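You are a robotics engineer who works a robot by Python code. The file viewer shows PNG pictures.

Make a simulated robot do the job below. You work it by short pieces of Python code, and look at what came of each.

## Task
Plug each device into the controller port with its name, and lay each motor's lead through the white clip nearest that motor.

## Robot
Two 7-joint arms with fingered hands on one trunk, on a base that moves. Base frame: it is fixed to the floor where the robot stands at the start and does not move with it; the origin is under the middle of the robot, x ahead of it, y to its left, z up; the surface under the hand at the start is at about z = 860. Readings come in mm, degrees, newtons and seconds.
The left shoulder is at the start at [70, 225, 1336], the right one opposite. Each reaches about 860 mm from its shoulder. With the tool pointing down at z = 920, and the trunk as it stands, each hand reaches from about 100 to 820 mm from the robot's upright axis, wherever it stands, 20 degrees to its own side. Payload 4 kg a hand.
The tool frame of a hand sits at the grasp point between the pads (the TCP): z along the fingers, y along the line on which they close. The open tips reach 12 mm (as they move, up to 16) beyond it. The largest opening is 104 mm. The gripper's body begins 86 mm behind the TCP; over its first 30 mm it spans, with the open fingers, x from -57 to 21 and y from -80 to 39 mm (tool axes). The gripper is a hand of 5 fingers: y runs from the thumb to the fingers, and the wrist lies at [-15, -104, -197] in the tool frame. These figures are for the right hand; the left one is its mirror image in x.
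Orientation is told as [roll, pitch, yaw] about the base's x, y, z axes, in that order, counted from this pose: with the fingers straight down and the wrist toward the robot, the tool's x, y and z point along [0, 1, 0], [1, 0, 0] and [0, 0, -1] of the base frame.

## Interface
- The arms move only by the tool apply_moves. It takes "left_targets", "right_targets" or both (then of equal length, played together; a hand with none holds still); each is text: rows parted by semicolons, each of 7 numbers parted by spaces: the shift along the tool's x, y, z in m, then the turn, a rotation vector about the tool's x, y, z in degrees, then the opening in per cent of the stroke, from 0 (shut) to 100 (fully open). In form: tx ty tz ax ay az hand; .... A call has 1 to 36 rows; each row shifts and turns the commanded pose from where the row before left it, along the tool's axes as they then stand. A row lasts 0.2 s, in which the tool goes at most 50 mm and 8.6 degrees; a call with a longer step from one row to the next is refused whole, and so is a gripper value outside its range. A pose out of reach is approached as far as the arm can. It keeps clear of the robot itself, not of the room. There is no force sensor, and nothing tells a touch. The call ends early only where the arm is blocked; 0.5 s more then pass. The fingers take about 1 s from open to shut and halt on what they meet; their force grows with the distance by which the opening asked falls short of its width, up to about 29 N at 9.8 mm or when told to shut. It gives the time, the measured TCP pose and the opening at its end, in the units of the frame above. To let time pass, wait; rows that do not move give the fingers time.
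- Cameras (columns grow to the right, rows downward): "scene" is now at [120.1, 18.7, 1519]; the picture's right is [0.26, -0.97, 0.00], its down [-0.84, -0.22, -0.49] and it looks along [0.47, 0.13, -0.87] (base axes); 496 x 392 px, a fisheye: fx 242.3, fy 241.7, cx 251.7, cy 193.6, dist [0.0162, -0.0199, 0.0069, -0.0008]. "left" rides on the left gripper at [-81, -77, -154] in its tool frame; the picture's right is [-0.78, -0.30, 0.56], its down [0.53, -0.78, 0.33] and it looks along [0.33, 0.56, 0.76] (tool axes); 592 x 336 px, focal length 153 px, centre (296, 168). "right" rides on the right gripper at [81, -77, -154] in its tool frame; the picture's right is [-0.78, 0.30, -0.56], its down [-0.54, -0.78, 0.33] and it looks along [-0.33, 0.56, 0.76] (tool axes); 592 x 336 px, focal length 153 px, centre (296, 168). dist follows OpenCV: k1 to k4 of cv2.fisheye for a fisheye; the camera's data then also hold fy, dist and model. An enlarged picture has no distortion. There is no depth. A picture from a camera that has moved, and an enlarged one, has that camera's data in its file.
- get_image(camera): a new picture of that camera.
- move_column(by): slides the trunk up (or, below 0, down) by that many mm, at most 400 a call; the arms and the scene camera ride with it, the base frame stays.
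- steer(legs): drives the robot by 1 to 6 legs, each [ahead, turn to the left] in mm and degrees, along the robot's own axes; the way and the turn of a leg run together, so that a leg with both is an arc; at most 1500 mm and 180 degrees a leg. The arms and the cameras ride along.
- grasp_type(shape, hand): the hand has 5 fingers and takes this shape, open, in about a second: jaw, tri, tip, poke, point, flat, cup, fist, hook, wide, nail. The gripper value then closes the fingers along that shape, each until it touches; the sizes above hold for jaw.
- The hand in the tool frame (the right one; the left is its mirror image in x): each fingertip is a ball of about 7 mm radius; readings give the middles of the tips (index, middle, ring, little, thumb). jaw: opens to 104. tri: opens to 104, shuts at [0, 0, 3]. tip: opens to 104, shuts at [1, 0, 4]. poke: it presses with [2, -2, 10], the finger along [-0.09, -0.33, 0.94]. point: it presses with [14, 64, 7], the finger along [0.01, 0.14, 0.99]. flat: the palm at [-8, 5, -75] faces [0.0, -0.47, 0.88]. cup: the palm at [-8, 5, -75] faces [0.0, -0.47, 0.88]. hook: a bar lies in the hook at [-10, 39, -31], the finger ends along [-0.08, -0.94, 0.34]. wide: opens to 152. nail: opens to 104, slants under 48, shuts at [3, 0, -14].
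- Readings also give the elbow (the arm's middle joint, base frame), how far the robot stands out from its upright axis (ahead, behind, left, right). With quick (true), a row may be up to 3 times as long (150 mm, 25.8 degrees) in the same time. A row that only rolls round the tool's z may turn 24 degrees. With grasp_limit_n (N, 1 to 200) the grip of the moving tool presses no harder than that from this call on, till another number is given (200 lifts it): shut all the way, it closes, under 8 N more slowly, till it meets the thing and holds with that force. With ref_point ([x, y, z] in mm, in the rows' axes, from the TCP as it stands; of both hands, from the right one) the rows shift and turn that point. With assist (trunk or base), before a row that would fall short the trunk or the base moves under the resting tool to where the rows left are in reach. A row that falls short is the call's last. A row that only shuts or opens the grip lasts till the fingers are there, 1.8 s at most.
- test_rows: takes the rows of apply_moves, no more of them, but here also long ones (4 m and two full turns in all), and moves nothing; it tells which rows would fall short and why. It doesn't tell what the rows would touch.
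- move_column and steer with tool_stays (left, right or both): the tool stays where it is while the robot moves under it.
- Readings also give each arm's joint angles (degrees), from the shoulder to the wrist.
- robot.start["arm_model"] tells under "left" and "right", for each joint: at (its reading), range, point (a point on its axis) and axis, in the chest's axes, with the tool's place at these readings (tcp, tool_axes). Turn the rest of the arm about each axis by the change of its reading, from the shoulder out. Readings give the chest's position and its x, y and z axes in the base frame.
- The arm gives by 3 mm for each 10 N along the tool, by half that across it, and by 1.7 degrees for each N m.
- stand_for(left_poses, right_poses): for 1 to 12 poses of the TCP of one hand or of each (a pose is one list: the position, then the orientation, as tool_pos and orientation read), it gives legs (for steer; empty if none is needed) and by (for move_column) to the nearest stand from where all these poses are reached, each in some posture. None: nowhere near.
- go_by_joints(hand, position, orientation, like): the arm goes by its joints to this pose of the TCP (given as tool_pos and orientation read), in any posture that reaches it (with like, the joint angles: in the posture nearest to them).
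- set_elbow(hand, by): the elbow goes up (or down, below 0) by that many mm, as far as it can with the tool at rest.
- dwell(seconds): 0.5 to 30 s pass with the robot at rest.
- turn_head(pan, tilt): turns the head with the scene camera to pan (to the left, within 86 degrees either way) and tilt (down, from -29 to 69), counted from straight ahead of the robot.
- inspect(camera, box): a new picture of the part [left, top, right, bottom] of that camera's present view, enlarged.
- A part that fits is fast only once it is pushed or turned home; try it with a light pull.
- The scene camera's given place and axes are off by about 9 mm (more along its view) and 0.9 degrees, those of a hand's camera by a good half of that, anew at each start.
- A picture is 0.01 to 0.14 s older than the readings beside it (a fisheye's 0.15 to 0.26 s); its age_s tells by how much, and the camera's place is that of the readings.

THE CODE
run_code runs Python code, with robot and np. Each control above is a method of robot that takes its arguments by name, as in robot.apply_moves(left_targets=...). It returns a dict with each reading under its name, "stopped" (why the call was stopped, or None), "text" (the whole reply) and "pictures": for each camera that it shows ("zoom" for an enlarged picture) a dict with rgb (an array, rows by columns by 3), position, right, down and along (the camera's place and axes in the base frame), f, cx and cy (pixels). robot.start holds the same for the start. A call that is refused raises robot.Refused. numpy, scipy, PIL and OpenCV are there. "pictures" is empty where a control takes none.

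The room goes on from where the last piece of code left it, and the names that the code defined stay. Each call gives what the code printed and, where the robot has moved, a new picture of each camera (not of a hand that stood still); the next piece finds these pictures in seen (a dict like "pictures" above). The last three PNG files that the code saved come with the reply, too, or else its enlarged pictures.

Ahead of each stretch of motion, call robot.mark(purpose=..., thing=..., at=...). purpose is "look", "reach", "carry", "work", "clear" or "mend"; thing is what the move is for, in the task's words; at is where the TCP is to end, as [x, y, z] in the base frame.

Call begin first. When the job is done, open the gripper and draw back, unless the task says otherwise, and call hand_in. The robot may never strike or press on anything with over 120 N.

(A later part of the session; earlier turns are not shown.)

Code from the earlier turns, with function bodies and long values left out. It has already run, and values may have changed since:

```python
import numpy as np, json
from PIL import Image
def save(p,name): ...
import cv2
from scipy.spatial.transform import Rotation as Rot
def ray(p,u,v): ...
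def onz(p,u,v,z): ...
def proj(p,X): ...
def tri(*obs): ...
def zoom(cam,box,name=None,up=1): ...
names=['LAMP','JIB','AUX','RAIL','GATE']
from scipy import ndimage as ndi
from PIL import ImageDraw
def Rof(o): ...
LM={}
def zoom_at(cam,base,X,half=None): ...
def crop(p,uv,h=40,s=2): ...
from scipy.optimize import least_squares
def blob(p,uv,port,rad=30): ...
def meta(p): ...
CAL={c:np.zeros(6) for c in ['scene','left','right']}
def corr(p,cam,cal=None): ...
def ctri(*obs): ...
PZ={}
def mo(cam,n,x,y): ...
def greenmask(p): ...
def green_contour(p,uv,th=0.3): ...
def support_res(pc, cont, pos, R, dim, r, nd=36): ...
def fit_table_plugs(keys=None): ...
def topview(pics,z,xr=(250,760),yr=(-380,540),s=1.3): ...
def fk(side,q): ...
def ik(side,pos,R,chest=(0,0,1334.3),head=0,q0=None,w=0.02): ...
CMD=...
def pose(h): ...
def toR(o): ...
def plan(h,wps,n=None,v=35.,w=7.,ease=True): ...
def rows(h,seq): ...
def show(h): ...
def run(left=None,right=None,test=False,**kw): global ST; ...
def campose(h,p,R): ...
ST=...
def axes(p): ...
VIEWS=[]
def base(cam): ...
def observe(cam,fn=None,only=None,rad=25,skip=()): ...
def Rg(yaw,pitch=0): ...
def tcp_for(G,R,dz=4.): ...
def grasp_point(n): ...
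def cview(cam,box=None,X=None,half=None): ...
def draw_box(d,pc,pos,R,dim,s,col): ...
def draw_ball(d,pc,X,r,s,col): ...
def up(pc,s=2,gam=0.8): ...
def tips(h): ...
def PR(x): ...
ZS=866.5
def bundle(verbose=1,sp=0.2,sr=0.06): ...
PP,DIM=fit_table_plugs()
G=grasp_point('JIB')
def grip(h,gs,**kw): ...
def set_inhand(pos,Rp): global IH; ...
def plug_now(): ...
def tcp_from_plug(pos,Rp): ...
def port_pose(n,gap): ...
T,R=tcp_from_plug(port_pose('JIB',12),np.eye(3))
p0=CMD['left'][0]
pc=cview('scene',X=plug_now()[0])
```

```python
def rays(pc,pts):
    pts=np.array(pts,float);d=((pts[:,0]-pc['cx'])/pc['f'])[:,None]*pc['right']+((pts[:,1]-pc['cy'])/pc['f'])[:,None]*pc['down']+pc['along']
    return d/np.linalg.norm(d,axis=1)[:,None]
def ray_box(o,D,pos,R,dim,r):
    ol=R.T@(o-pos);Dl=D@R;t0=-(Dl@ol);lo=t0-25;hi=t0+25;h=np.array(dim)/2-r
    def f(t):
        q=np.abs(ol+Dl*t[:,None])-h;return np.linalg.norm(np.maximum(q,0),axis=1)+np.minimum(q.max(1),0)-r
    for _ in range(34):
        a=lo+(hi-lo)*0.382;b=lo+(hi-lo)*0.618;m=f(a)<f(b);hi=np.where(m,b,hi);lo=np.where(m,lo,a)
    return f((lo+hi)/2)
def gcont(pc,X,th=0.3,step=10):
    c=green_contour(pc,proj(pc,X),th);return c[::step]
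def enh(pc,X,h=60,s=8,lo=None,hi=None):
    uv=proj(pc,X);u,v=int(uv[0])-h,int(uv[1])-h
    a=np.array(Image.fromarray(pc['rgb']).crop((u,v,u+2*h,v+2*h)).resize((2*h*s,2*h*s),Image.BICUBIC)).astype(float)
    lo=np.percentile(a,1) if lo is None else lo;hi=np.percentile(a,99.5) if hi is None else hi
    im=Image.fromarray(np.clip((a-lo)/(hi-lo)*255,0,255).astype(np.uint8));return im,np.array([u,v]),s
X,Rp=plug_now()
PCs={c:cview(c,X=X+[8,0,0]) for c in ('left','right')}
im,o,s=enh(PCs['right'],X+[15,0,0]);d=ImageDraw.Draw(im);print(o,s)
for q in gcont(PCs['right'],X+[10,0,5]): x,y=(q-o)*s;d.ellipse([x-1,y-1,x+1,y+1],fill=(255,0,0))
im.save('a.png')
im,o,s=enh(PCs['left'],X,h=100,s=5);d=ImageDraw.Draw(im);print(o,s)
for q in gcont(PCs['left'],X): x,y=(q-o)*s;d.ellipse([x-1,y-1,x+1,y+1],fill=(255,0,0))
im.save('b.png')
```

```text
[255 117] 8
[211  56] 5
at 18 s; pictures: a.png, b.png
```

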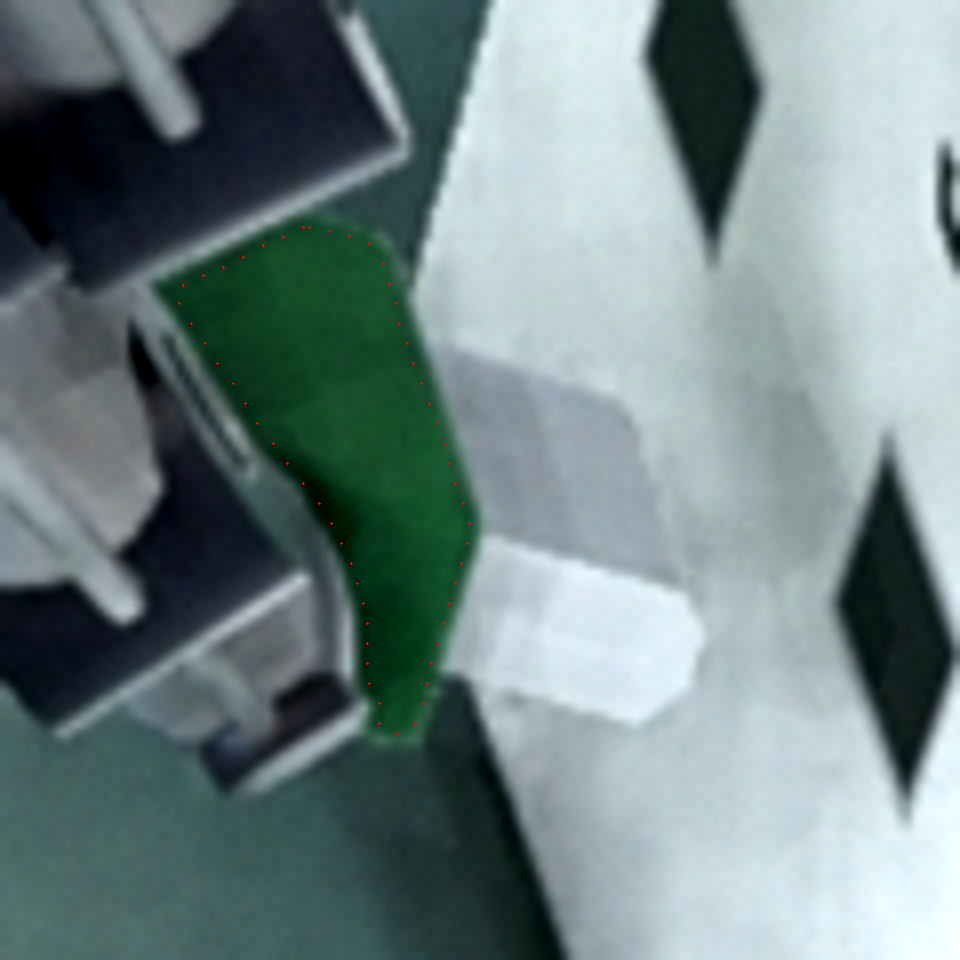

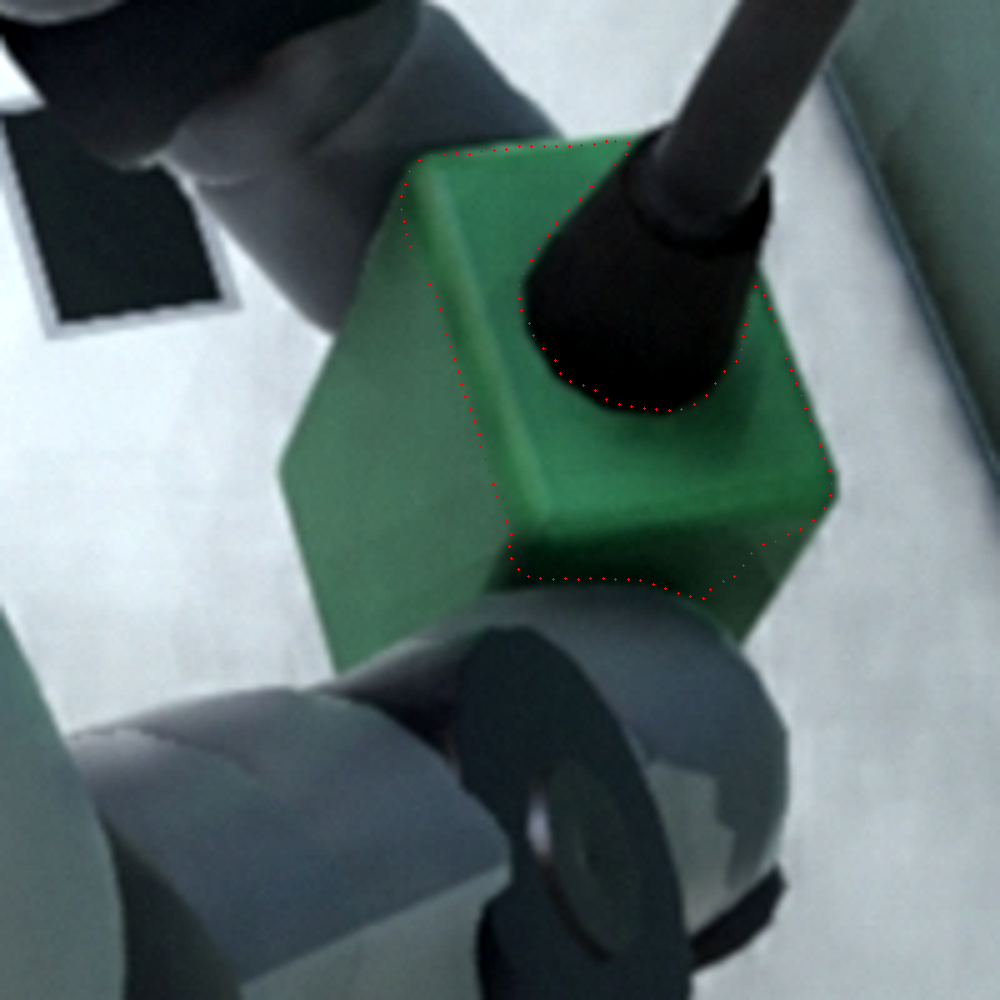

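```python
def line_res(pc,pts,P0,dirv):
    D=rays(pc,pts);n=np.cross(D,dirv);n/=np.linalg.norm(n,axis=1)[:,None];return n@(P0-pc['position'])
MD=np.array([26.,18.,14.3,1.8,11.7,7.7,10.5])  # body L W H r, nose w h, nose length to the chamfer
def fit_held(body,nose,free=False,X0=None,sd_rot=6):
    X,Rp=plug_now() if X0 is None else X0
    def un(x): return x[:3],Rot.from_rotvec(np.radians(x[3:6])).as_matrix()@Rp,(x[6:] if free else MD)
    def res(x):
        pos,R,m=un(x);r=[]
        for pc,pts in body: r.append(ray_box(pc['position'],rays(pc,pts),pos,R,m[:3],m[3])/(np.linalg.norm(pos-pc['position'])*0.0004))
        for pc,kind,pts in nose:
            if kind=='front': e=line_res(pc,pts,pos+R@[m[0]/2+m[6],0,m[5]/2],R[:,1])
            else: e=line_res(pc,pts,pos+R@[0,kind[0]*m[4]/2,kind[1]*m[5]/2],R[:,0])
            r.append(e/(np.linalg.norm(pos-pc['position'])*0.0003))
        r+=[(x[:3]-X)/3,x[3:6]/sd_rot]
        if free: r.append((m-MD)/0.4)
        return np.concatenate(r)
    s=least_squares(res,np.concatenate([X,np.zeros(3),MD if free else []]),loss='soft_l1',f_scale=1.5,diff_step=None,jac='3-point')
    pos,R,m=un(s.x);sd=np.sqrt(np.diag(np.linalg.inv(s.jac.T@s.jac)))
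    print('pos',pos.round(2),'ypr',Rot.from_matrix(R).as_euler('ZYX',degrees=True).round(1),'nose tip',(pos+R@[25,0,0]).round(2),'sd',sd[:6].round(2),'dims',np.round(m,2));print(s.fun.round(1))
    return pos,R,m
def cp(o,s,pts): return np.array(pts)/s+o
oL,oR=np.array([211,56]),np.array([255,117])
body=[(PCs['left'],cp(oL,5,[(415,158),(520,145),(630,135),(762,275),(800,380),(838,480),(830,515),(780,585),(745,635),(335,668),(305,560),(279,470),(330,335),(365,255),(400,180)])),
(PCs['right'],cp(oR,8,[(320,220),(378,238),(412,300),(445,410),(478,520),(460,610),(440,685),(420,738),(378,742)]))]
nose=[(PCs['right'],(-1,1),cp(oR,8,[(490,537),(680,588)])),(PCs['right'],(-1,-1),cp(oR,8,[(470,683),(635,724)])),(PCs['right'],(1,1),cp(oR,8,[(445,345),(615,396)])),(PCs['right'],'front',cp(oR,8,[(625,410),(683,590)]))]
pos,Rp,m=fit_held(body,nose,True)
print('port',LM['JIB'],'predicted',plug_now()[0])
for c in ('left','right'):
    for n in names:
        pc=cview(c,X=LM[n]) if n in ('LAMP','JIB','AUX') else None
        if pc is None: continue
        uv=proj(pc,LM[n]);q=blob(pc,uv,True,12)
        if q is not None:
            o,dd=ray(pc,*q);print(c,n,(q-uv).round(2),(o+dd*(LM[n][0]-o[0])/dd[0]-LM[n]).round(2))
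```

```text
pos [595.74 108.75 905.28] ypr [ 0.4 -0.4  1.9] nose tip [620.74 108.92 905.43] sd [0.13 0.1  0.08 0.5  0.39 0.41] dims [25.02 18.02 13.99  1.66 11.58  8.17 11.03]
[ 1.4 -0.3 -1.2 -0.3 -0.3  1.1  1.3 -0.3 -1.2 -0.4 -0.6 -0.3 -0.4  0.6  0.4 -0.3  0.1  0.6 -0.  -0.7 -0.3  0.3  0.  -0.1 -0.1  0.6 -0.5  0.5  0.1 -0.  -0.4
 -0.1 -0.3 -0.2 -0.6  0.3 -0.   0.1 -2.5  0.1 -0.8 -0.4 -0.3  1.2  1.3]
port [633.2127145  109.08968667 905.45882134] predicted [596.5739766  109.37129298 907.08049168]
left LAMP [-5.03 -1.2 ] [ 0.   -0.5   1.02]
right LAMP [ 0.94 -1.11] [ 0.   -0.49  0.93]
right JIB [ 0.55 -1.47] [ 0.   -0.03  0.73]
right AUX [ 0.77 -1.12] [ 0.   -0.22  0.79]
at 18 s; pictures: 182_zoom.png, 184_zoom.png, 186_zoom.png
```

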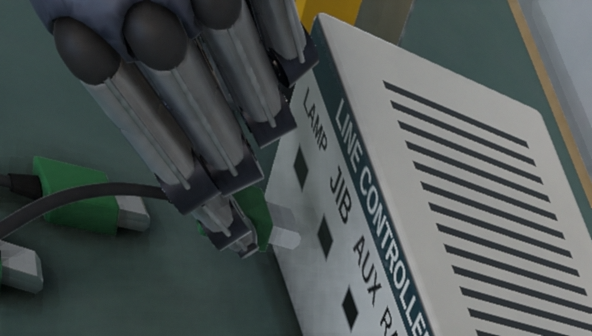

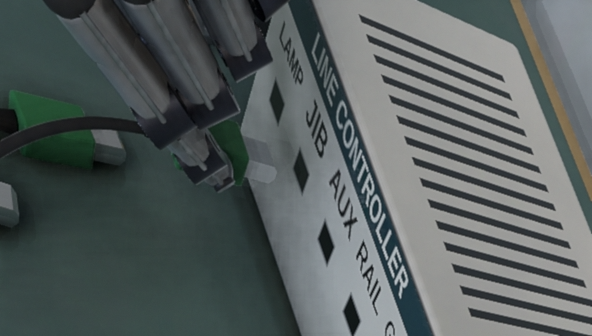

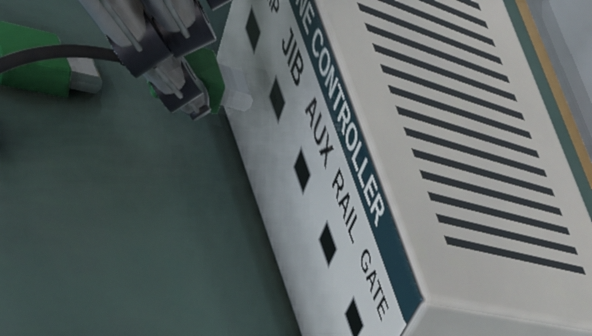

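```python
MD=np.array([25.,18.,14.,1.65,11.6,8.1,11.0]);DIM=MD[:4]
VL=observe('left','a.png',rad=14);VR=observe('right','b.png',rad=10,skip=('g3','j2','l4'))
bundle(1,sp=0.35,sr=0.08)
def recorr(pc,V):
    q=dict(pc);k=CAL[V['cam']];d=V['d']
    q['position']=V['pos']+V['A']@(k[:3]+d[:3])
    B=V['A']@Rot.from_rotvec(np.radians(k[3:])).as_matrix()@Rot.from_rotvec(np.radians(d[3:])).as_matrix()
    q['right'],q['down'],q['along']=B.T;return q
VV={'left':VL,'right':VR};P2={c:recorr(PCs[c],VV[c]) for c in VV}
body=[(P2['left'],body[0][1]),(P2['right'],body[1][1])];nose=[(P2['right'],k,p) for _,k,p in nose]
pos,Rp,m=fit_held(body,nose,True);print('port',LM['JIB'])
for V in VIEWS: print(V['cam'],V['d'].round(2))
```

```text
left 6 ['LAMP', 'g2', 'g3', 'l1', 'l2']
right 7 ['LAMP', 'JIB', 'AUX', 'RAIL', 'GATE', 'l1', 'l2', 'l3', 'j1', 'j3', 'cr1', 'cr2']
scene [-4.76  2.78  4.89 -0.42  0.42  0.35] +- [1.4  1.51 1.25 0.13 0.12 0.11]
left [-2.47  0.52  1.83  0.03 -0.05 -0.16] +- [0.6  0.59 0.68 0.1  0.07 0.07]
right [ 0.42  0.52  5.86 -0.51  0.29 -0.13] +- [0.69 0.68 0.86 0.08 0.1  0.09]
LAMP [633.1  144.63 905.7 ] [0.55 0.52 0.52]
GATE [633.28   0.78 905.68] [0.52 0.54 0.52]
g2 [639.32 238.49 866.67] [0.67 0.56 0.51]
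cl2 [515.56 348.24 866.49] [0.75 0.59 0.59]
cr1 [ 515.96 -203.2   866.52] [0.63 0.62 0.57]
6 left 5 rms 0.57 worst l2 1.06 d [ 0.39  0.16 -0.33  0.05  0.02  0.  ]
7 right 12 rms 0.05 worst l1 0.11 d [-0.08  0.03  0.16 -0.03 -0.02 -0.03]
pos [595.64 108.63 904.61] ypr [ 0.4 -0.6  1.9] nose tip [620.64 108.8  904.85] sd [0.12 0.09 0.07 0.47 0.36 0.4 ] dims [24.85 17.97 13.94  1.41 11.56  8.22 11.15]
[ 1.  -0.1 -0.8 -0.2 -0.2  0.8  1.3 -0.2 -1.  -0.1 -0.4 -0.2 -0.6  0.5  0.5 -0.4 -0.1  0.8  0.2 -0.5 -0.2  0.4 -0.3 -0.5 -0.2  0.4 -0.4  0.5  0.2 -0.1 -0.2
  0.1 -0.3 -0.2 -0.8  0.3 -0.1  0.1 -0.4 -0.1 -0.1 -0.6 -0.1  0.3  0.4]
port [633.10818412 108.69402537 905.68884108]
scene [-0.02  0.01  0.02 -0.01  0.01  0.01]
left [-0.05  0.15 -0.15 -0.07  0.02 -0.02]
right [ 0.16 -0.03 -0.14  0.02  0.07  0.04]
right [-0.07  0.01  0.02 -0.02 -0.03 -0.02]
left [-0.24 -0.22  0.29 -0.03 -0.03 -0.01]
left [-0.08 -0.09  0.19  0.04 -0.01  0.01]
left [ 0.39  0.16 -0.33  0.05  0.02  0.  ]
right [-0.08  0.03  0.16 -0.03 -0.02 -0.03]
at 18 s; pictures: a.png, b.png
```

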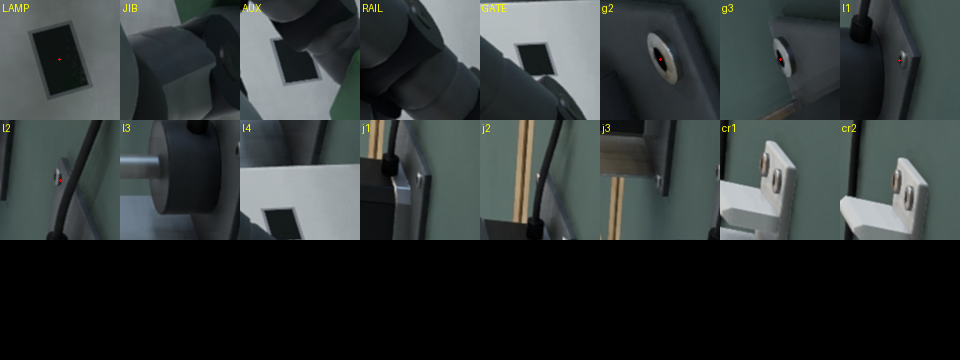

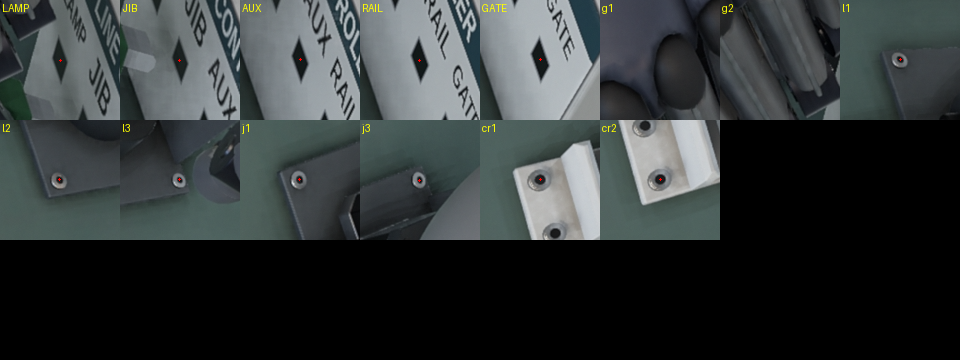

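```python
VL['obs'].pop('l1');VL['obs'].pop('l2')
bundle(1,sp=0.35,sr=0.08)
P2={c:recorr(PCs[c],VV[c]) for c in VV}
body=[(P2['left'],body[0][1]),(P2['right'],body[1][1])];nose=[(P2['right'],k,p) for _,k,p in nose]
pos,Rp,m=fit_held(body,nose,False);print('port',LM['JIB'])
set_inhand(pos,Rp)
def port_pose(n,gap): return LM[n]-[25+gap,0,0]
def servo_target(pos,Rp,k=1.0):
    T,R=tcp_from_plug(pos,Rp);p,Rm=pose('left');c,Rc,_=CMD['left']
    return T+k*(c-p),R
T,R=servo_target(port_pose('JIB',2.5),np.eye(3),k=0.6);print(T,CMD['left'][0])
robot.mark(purpose='work',thing='JIB plug',at=[round(float(x)) for x in T+[15,0,0]])
run(plan('left',[(T,R)],n=4))
def draw_plug(d,pc,pos,R,o,s,col=(255,255,0)):
    def L(a,b): d.line([*((proj(pc,pos+R@a)-o)*s),*((proj(pc,pos+R@b)-o)*s)],fill=col)
    w,h,l=MD[4]/2,MD[5]/2,MD[0]/2
    for y in(-w,w):
        for z in(-h,h):
            if not(y>0 and z<0): L([l,y,z],[l+MD[6],y,z])
    L([l+MD[6],-w,h],[l+MD[6],w,h]);L([l+MD[6],-w,h],[l+MD[6],-w,-h])
    from scipy.spatial import ConvexHull
    u=np.random.RandomState(0).randn(300,3);u/=np.linalg.norm(u,axis=1)[:,None]
    pts=np.array([proj(pc,pos+R@(np.sign(a)*(MD[:3]/2-MD[3])+a*MD[3])) for a in u]);hv=ConvexHull(pts).vertices
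    d.line([tuple((pts[i]-o)*s) for i in list(hv)+[hv[0]]],fill=col)
def draw_port(d,pc,n,o,s):
    C=[tuple((proj(pc,LM[n]+[0,a*6.5,b*4.5])-o)*s) for a,b in((1,1),(1,-1),(-1,-1),(-1,1),(1,1))];d.line(C,fill=(255,0,0))
def look(n,obs=True):
    global P2,OO
    X,Rp=plug_now();P2={};OO={}
    for c,fn,h,s,dx in (('right','a.png',60,8,15),('left','b.png',100,5,0)):
        pc=cview(c,X=X+[8,0,0])
        if obs:
            V=observe(c,rad=9 if c=='right' else 14,only=[k for k in (names+['l1','l2','cr1','j1'] if c=='right' else names+['g2','g3']) if k!=n and k not in USED])
            solve_view(V);pc=recorr(pc,V)
        P2[c]=pc;im,o,s=enh(pc,X+[dx,0,0],h,s);OO[c]=o;d=ImageDraw.Draw(im);draw_plug(d,pc,X,Rp,o,s);draw_port(d,pc,n,o,s);im.save(fn)
    print('plug',X.round(2),'nose',(X+Rp@[25,0,0]-LM[n]).round(2),Rot.from_matrix(Rp).as_euler('ZYX',degrees=True).round(1))
def solve_view(V,sp=0.35,sr=0.08):
    VIEWS.remove(V) if False else None
    for i,W in enumerate(VIEWS):
        if W is V: VIEWS.pop(i);break
    if not V['obs']: return
    k=CAL[V['cam']];P=np.array([LM[n] for n in V['obs']]);dd=np.array([d/np.linalg.norm(d) for d in V['obs'].values()])
    def res(d):
        o=V['pos']+V['A']@(k[:3]+d[:3]);B=V['A']@Rot.from_rotvec(np.radians(k[3:])).as_matrix()@Rot.from_rotvec(np.radians(d[3:])).as_matrix();e=P-o
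        return np.concatenate([(np.cross(e,dd@B.T)/np.hypot(0.12,np.linalg.norm(e,axis=1)*0.0003)[:,None]).ravel(),d[:3]/sp,d[3:]/sr])
    s=least_squares(res,np.zeros(6),loss='soft_l1',f_scale=1.5);V['d']=s.x;print('  d',s.x.round(2),'max res',np.abs(s.fun[:-6]).max().round(1))
USED=[]
look('JIB')
```

```text
scene [-5.05  2.54  5.43 -0.45  0.44  0.38] +- [1.39 1.52 1.28 0.13 0.12 0.12]
left [-2.44  0.5   2.3   0.01  0.01 -0.13] +- [0.59 0.58 0.71 0.1  0.08 0.08]
right [ 0.09  0.32  6.07 -0.54  0.28 -0.11] +- [0.7  0.68 0.87 0.08 0.1  0.09]
LAMP [632.97 144.64 905.53] [0.55 0.52 0.51]
GATE [633.08   0.89 905.51] [0.52 0.55 0.51]
g2 [639.2 238.4 866.6] [0.67 0.57 0.5 ]
cl2 [515.6  348.16 866.42] [0.73 0.6  0.58]
cr1 [ 515.72 -202.89  866.45] [0.63 0.65 0.56]
6 left 3 rms 0.09 worst LAMP 0.11 d [ 0.34  0.06 -0.07 -0.    0.07  0.02]
7 right 12 rms 0.05 worst JIB 0.09 d [-0.1  -0.01  0.19 -0.02 -0.03 -0.02]
pos [595.59 108.78 904.36] ypr [ 0.6 -0.5  2. ] nose tip [620.59 109.03 904.58] sd [0.08 0.05 0.05 0.41 0.21 0.32] dims [25.   18.   14.    1.65 11.6   8.1  11.  ]
[ 1.6 -0.1 -0.9 -0.2 -0.3  1.   1.8  0.1 -0.8 -0.4 -0.8 -0.6 -0.2  0.8  0.7 -0.1  0.3  0.8  0.1 -0.6 -0.4  0.2 -0.1 -0.2  0.2  0.7 -0.7  0.1  0.3 -0.1 -0.9
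 -0.4 -0.3 -0.2 -0.9  0.3 -0.   0.1]
port [632.96316788 108.73028152 905.51792406]
[601.67116978 109.53701006 911.19553053] [591.55202498 109.20243695 909.39427193]
t 19.1 stopped None chest [-0.3, -0.1, 1334.2]
left pos [601.7 110.1 911.3] ori [40.1, -1.9, -90.4] open 11.4 err [0.  0.6 0.1] [ 0.11 -0.38  0.17] q [31.0, 32.6, -48.0, 85.9, 64.5, -36.0, -78.7] tips [-0.6, 13.6, 4.3] [-1.6, -14.4, 1.8]
right 8 ['LAMP', 'AUX', 'RAIL', 'GATE', 'l1', 'l2', 'j1', 'cr1']
  d [-0.1   0.05  0.15 -0.01 -0.03 -0.02] max res 0.4
left 8 ['LAMP', 'GATE', 'g2', 'g3']
  d [-0.95  0.23 -0.93 -0.09 -0.07  0.  ] max res 0.6
plug [605.27 109.14 904.68] nose [-2.69  0.48 -0.67] [ 0.2 -0.4  0.1]
at 19 s; pictures: scene, left, a.png, b.png
```

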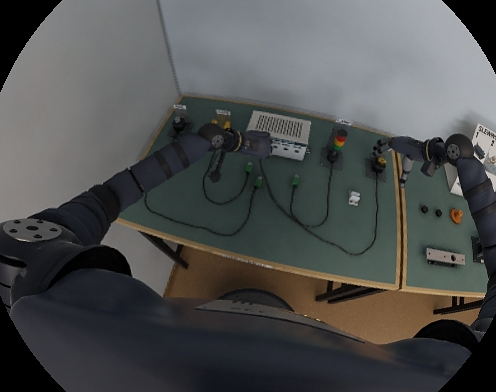

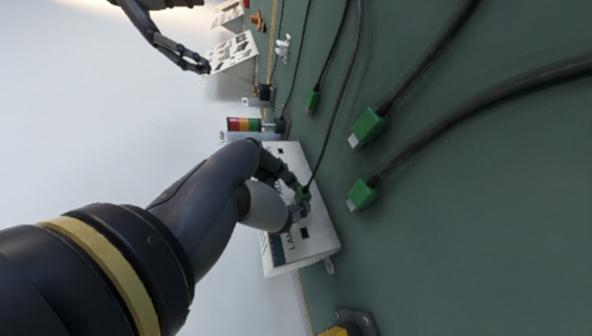

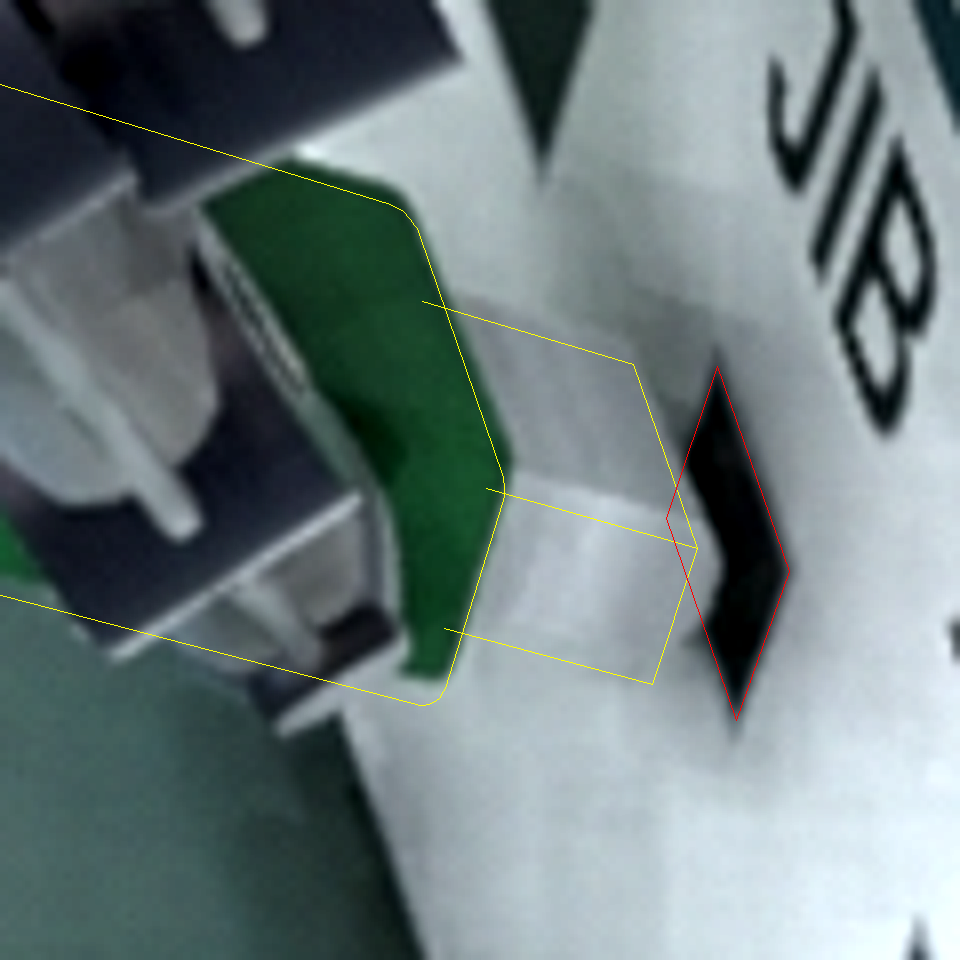

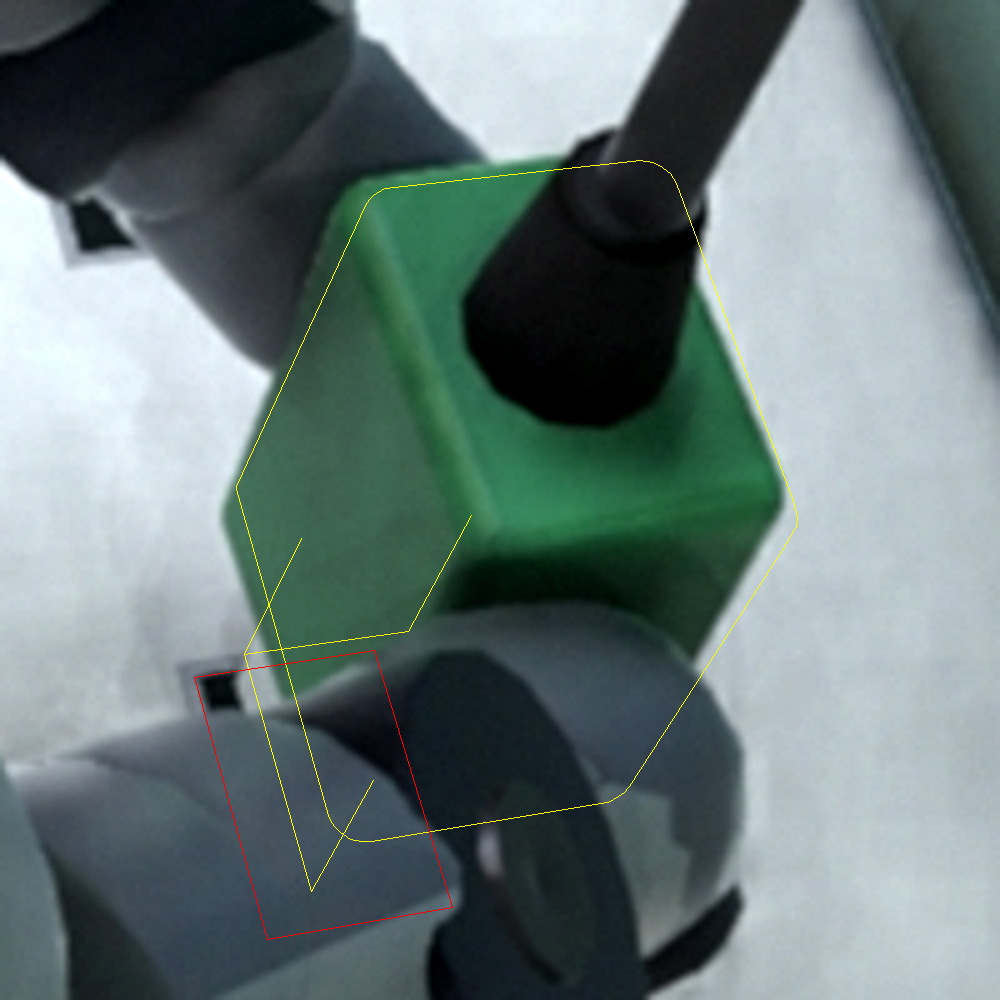

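```python
from scipy.spatial import ConvexHull
_u=np.random.RandomState(0).randn(1500,3);_u/=np.linalg.norm(_u,axis=1)[:,None]
def projN(pc,P):
    D=P-pc['position'];z=D@pc['along'];return np.stack([pc['cx']+pc['f']*(D@pc['right'])/z,pc['cy']+pc['f']*(D@pc['down'])/z],-1)
def sample(img,pts):
    return np.stack([ndi.map_coordinates(img[...,k],[pts[...,1]-0.5,pts[...,0]-0.5],order=1,mode='nearest') for k in range(3)],-1)
def isgreen(c): return (c[...,1]-0.5*(c[...,0]+c[...,2]))/(c[...,1]+3)
def snap_body(pc,pos,R,reach):
    img=cv2.GaussianBlur(pc['rgb'].astype(np.float32),(0,0),0.6)
    pts=projN(pc,pos+(np.sign(_u)*(MD[:3]/2-MD[3])+_u*MD[3])@R.T);hv=pts[ConvexHull(pts).vertices];hv=np.vstack([hv,hv[:1]])
    c=np.concatenate([[0],np.cumsum(np.linalg.norm(np.diff(hv,axis=0),axis=1))]);ss=np.linspace(0,c[-1],70,endpoint=False)
    f=lambda s:np.stack([np.interp(s%c[-1],c,hv[:,k]) for k in (0,1)],-1)
    P=f(ss);T=f(ss+1)-f(ss-1);T/=np.linalg.norm(T,axis=1)[:,None];N=np.stack([T[:,1],-T[:,0]],-1)
    N*=np.sign(((P-P.mean(0))*N).sum(1))[:,None]
    px=pc['f']/np.linalg.norm(pos-pc['position'])*reach;ts=np.arange(-px-3,px+3,0.1);out=[]
    for p,n in zip(P,N):
        col=sample(img,p+ts[:,None]*n);g=isgreen(col);k=22
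        best=None
        for i in range(k,len(ts)-k):
            gi,go=g[i-k],g[i+k]
            if gi>0.2 and go<0.17 and gi-go>0.09:
                m=np.linalg.norm(col[i+4]-col[i-4])
                if best is None or m>best[0]: best=(m,i)
        if best and best[0]>2.5 and k<best[1]<len(ts)-k-1: out.append(p+ts[best[1]]*n)
    return np.array(out).reshape(-1,2)
def snap_line(pc,A,B,reach,n=4):
    img=cv2.GaussianBlur(pc['rgb'].astype(np.float32),(0,0),0.6);a,b=projN(pc,np.array([A,B]));t=(b-a)/np.linalg.norm(b-a);N=np.array([t[1],-t[0]])
    px=pc['f']/np.linalg.norm(A-pc['position'])*reach;ts=np.arange(-px,px,0.1);out=[]
    for j in range(n):
        ps=a+(b-a)*((j+np.linspace(0,1,6))/n)[:,None]
        col=sample(img,ps[:,None,:]+ts[None,:,None]*N).mean((0,2));g=np.abs(col[8:]-col[:-8]);i=g.argmax()
        if g[i]>3 and 0<i<len(g)-1: out.append(ps.mean(0)+ts[i+4]*N)
    return np.array(out).reshape(-1,2)
import io,contextlib
def autofit(n=None,X0=None,use_nose=True,reaches=(2.2,1.2,0.7),cams=None):
    pos,R=plug_now() if X0 is None else X0;cams=cams or list(P2)
    for reach in reaches:
        body=[(P2[c],snap_body(P2[c],pos,R,reach)) for c in cams];nose=[]
        if use_nose and reach<2:
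            for k in((-1,1),(-1,-1),(1,1)):
                q=snap_line(P2['right'],pos+R@[15.5,k[0]*MD[4]/2,k[1]*MD[5]/2],pos+R@[22,k[0]*MD[4]/2,k[1]*MD[5]/2],reach,3)
                if len(q): nose.append((P2['right'],k,q))
        buf=io.StringIO()
        with contextlib.redirect_stdout(buf): pos,R,_=fit_held([b for b in body if len(b[1])],nose,False,(pos,R))
    print(buf.getvalue().split('\n')[0])
    if n: print('nose tip - port',(pos+R@[25,0,0]-LM[n]).round(2))
    for (c,fn,h,s,dx) in (('right','a.png',60,8,15),('left','b.png',100,5,0)):
        if c not in cams: continue
        pc=P2[c];im,o,s=enh(pc,pos+[dx,0,0],h,s);OO[c]=o;d=ImageDraw.Draw(im);draw_plug(d,pc,pos,R,o,s)
        if n: draw_port(d,pc,n,o,s)
        for b in [b[1] for b in body if b[0] is pc]+[b[2] for b in nose if b[0] is pc]:
            for q in b: x,y=(q-o)*s;d.ellipse([x-2,y-2,x+2,y+2],fill=(255,0,255))
        im.save(fn)
    return pos,R
pos,Rp=autofit('JIB')
```

```text
pos [605.15 109.05 905.3 ] ypr [ 4.  -0.5 -0.9] nose tip [630.09 110.78 905.51] sd [0.05 0.04 0.03 0.31 0.15 0.24] dims [25.   18.   14.    1.65 11.6   8.1  11.  ]
nose tip - port [-2.88  2.05 -0.01]
at 19 s; pictures: a.png, b.png
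```

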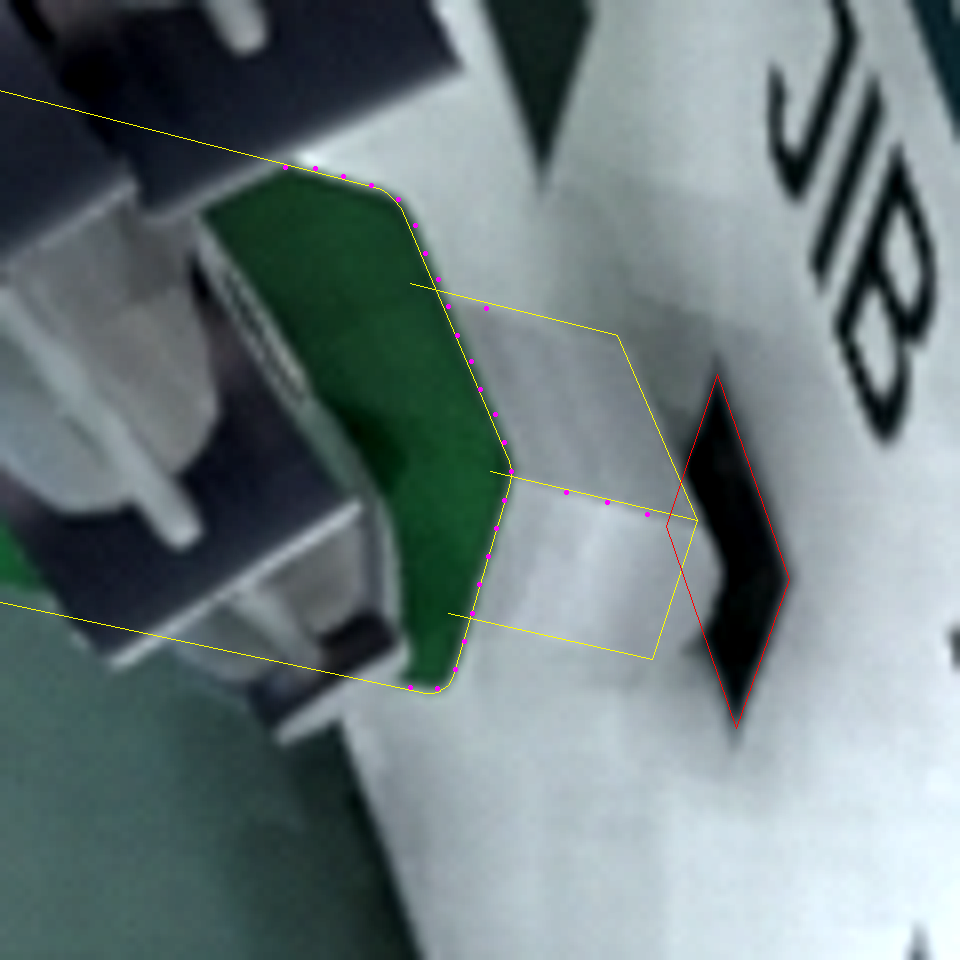

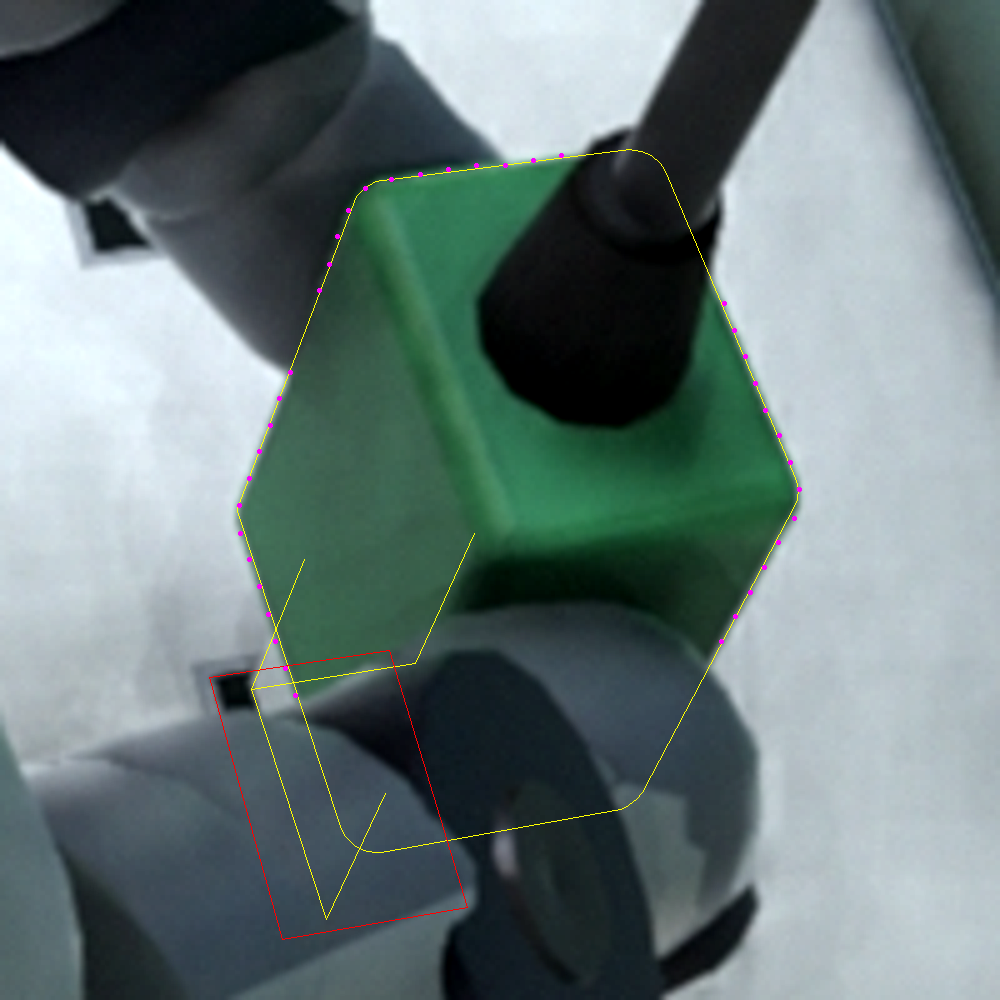

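```python
for n in ('GATE','RAIL'):
    pos0,R0_=PR(PP[n]);pcs=[cview('left',X=pos0,half=(60,36)),cview('right',X=pos0),corr(PZ['left',n],'left'),corr(PZ['right',n],'right'),corr(PZ['scene',n],'scene')]
    pcs[0]=recorr(pcs[0],dict(cam='left',pos=np.array(base('left')['position']),A=axes(base('left')),d=np.array([-0.95,0.23,-0.93,-0.09,-0.07,0.])))
    for reach in (1.8,0.9):
        b=[(pc,snap_body(pc,pos0,R0_,reach)) for pc in pcs];b=[x for x in b if len(x[1])]
        buf=io.StringIO()
        with contextlib.redirect_stdout(buf): pos0,R0_,m=fit_held(b,[],True,(pos0,R0_))
    print(n,[len(x[1]) for x in b],buf.getvalue().split('\n')[0])
    im,o,s=enh(pcs[0],pos0,130,4);d=ImageDraw.Draw(im);draw_plug(d,pcs[0],pos0,R0_,o,s);im.save('c.png')
Pnow=dict(P2)
print('now, left only');autofit('JIB',(pos,Rp),False,cams=['left'])
print('now, right only');autofit('JIB',(pos,Rp),True,cams=['right'])
P2={c:recorr(PCs[c],VV[c]) for c in VV}
print('before');autofit('JIB',(np.array([595.59,108.78,904.36]),np.eye(3)))
P2=Pnow
```

```text
GATE [52, 48, 57, 58, 62] pos [551.12 140.59 867.96] ypr [4.5 0.6 0.4] nose tip [576.05 142.53 867.7 ] sd [0.04 0.02 0.04 0.28 0.24 0.13] dims [25.65 18.13 13.6   1.37 11.6   8.1  11.  ]
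RAIL [40, 53, 41, 63, 64] pos [504.31  99.96 867.84] ypr [-7.2 -0.1  0.6] nose tip [529.11  96.82 867.89] sd [0.02 0.02 0.04 0.32 0.19 0.13] dims [25.63 18.03 13.98  1.46 11.6   8.1  11.  ]
now, left only
pos [604.77 109.25 905.48] ypr [ 4.3 -0.5 -0.9] nose tip [629.7  111.14 905.68] sd [0.37 0.21 0.17 0.37 0.21 0.32] dims [25.   18.   14.    1.65 11.6   8.1  11.  ]
nose tip - port [-3.26  2.41  0.16]
now, right only
pos [601.33 101.5  911.52] ypr [ 1.2  0.8 -3.5] nose tip [626.32 102.02 911.18] sd [0.64 1.29 1.01 0.71 0.66 0.78] dims [25.   18.   14.    1.65 11.6   8.1  11.  ]
nose tip - port [-6.64 -6.71  5.66]
before
pos [595.61 108.86 904.26] ypr [ 1.3 -0.5  2. ] nose tip [620.6  109.42 904.48] sd [0.06 0.04 0.03 0.3  0.16 0.21] dims [25.   18.   14.    1.65 11.6   8.1  11.  ]
nose tip - port [-12.36   0.69  -1.04]
at 19 s; pictures: c.png, a.png, b.png
```

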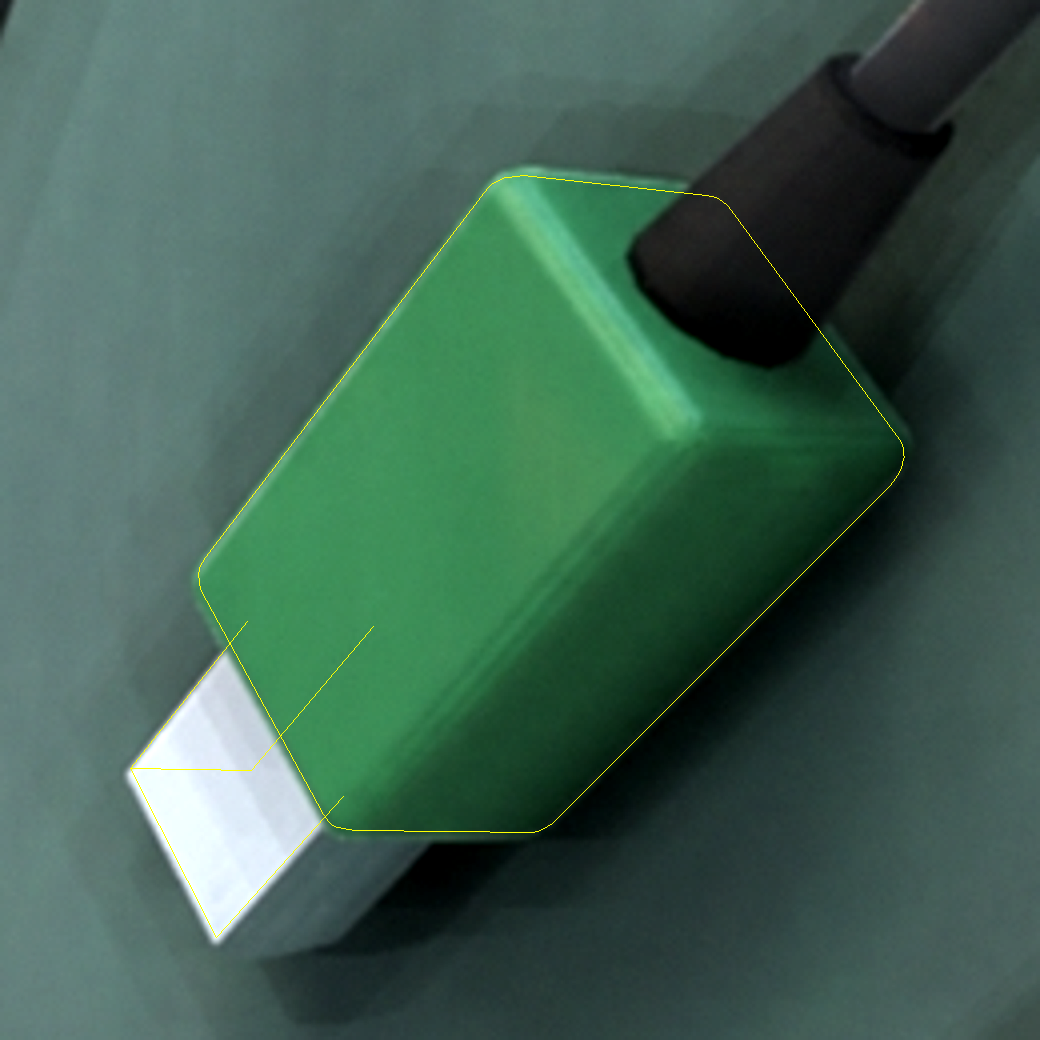

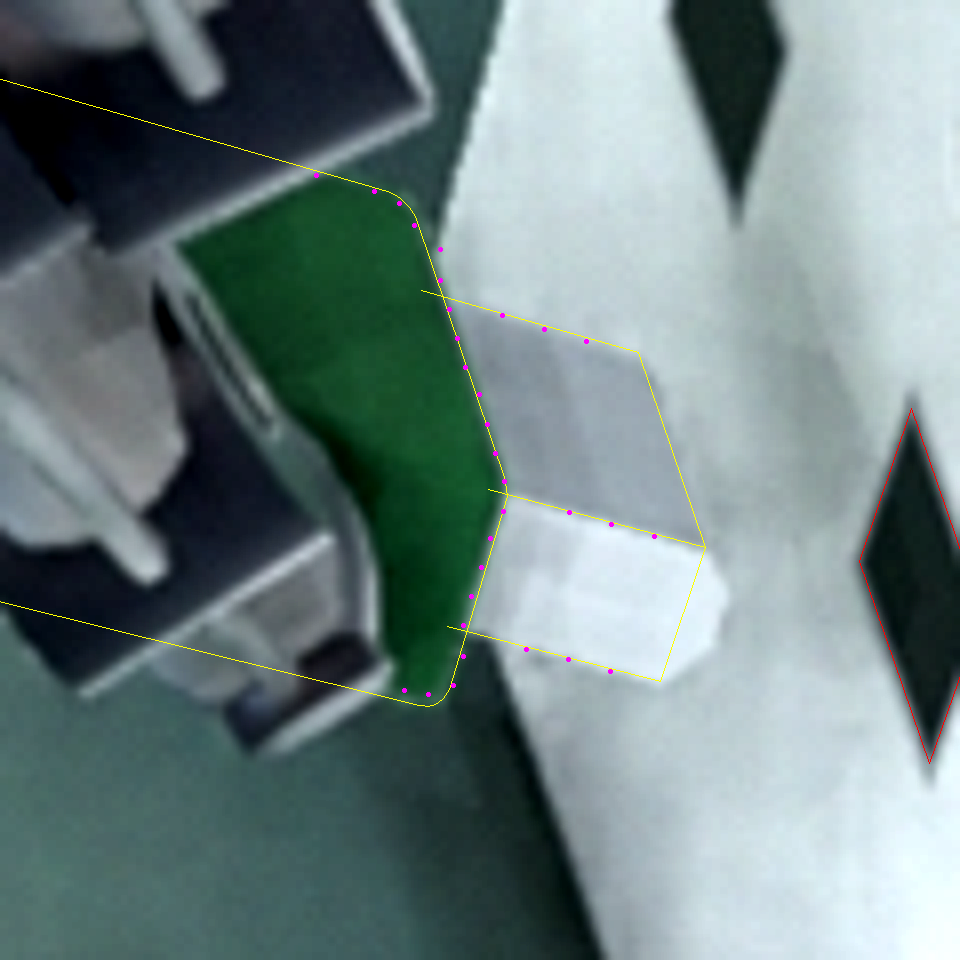

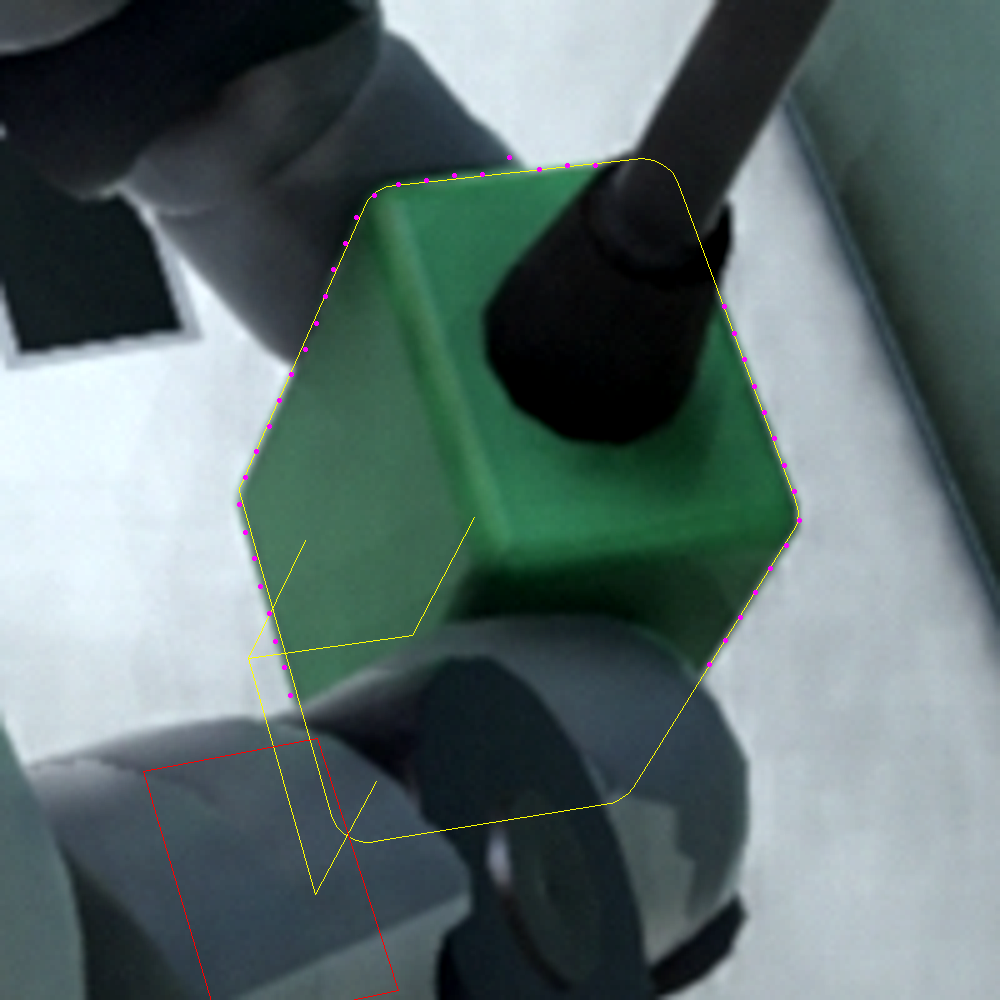

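```python
MD=np.array([25.8,18.,14.,1.45,11.8,8.1,10.7]);DIM=MD[:4]
def normcrop(pc,x0=0.02,y0=0.155,h=0.13,n=1000):
    xs=np.linspace(x0-h,x0+h,n);ys=np.linspace(y0-h,y0+h,n);X,Y=np.meshgrid(xs,ys)
    return cv2.remap(pc['rgb'],(pc['cx']+pc['f']*X-.5).astype(np.float32),(pc['cy']+pc['f']*Y-.5).astype(np.float32),cv2.INTER_CUBIC).astype(float)
a=normcrop(PCs['left']);b=normcrop(Pnow['left'])
ga,gb=a[...,1],b[...,1];gb=gb*ga.mean()/gb.mean()
Image.fromarray(np.clip(np.stack([ga,gb,gb],-1)*1.6,0,255).astype(np.uint8)).save('c.png')
P2={c:recorr(PCs[c],VV[c]) for c in VV}
print('before');autofit('JIB',(np.array([595.59,108.78,904.36]),np.eye(3)))
P2=Pnow;print('now');pos,Rp=autofit('JIB',(pos,Rp))
```

```text
before
pos [595.28 109.24 904.52] ypr [0.6 0.8 2.6] nose tip [620.27 109.52 904.19] sd [0.06 0.04 0.03 0.3  0.14 0.2 ] dims [25.8  18.   14.    1.45 11.8   8.1  10.7 ]
nose tip - port [-12.69   0.79  -1.33]
now
pos [604.88 109.34 905.49] ypr [ 3.   1.1 -1.3] nose tip [629.84 110.64 905.01] sd [0.05 0.04 0.03 0.29 0.13 0.21] dims [25.8  18.   14.    1.45 11.8   8.1  10.7 ]
nose tip - port [-3.12  1.91 -0.51]
at 19 s; pictures: c.png, a.png, b.png
```

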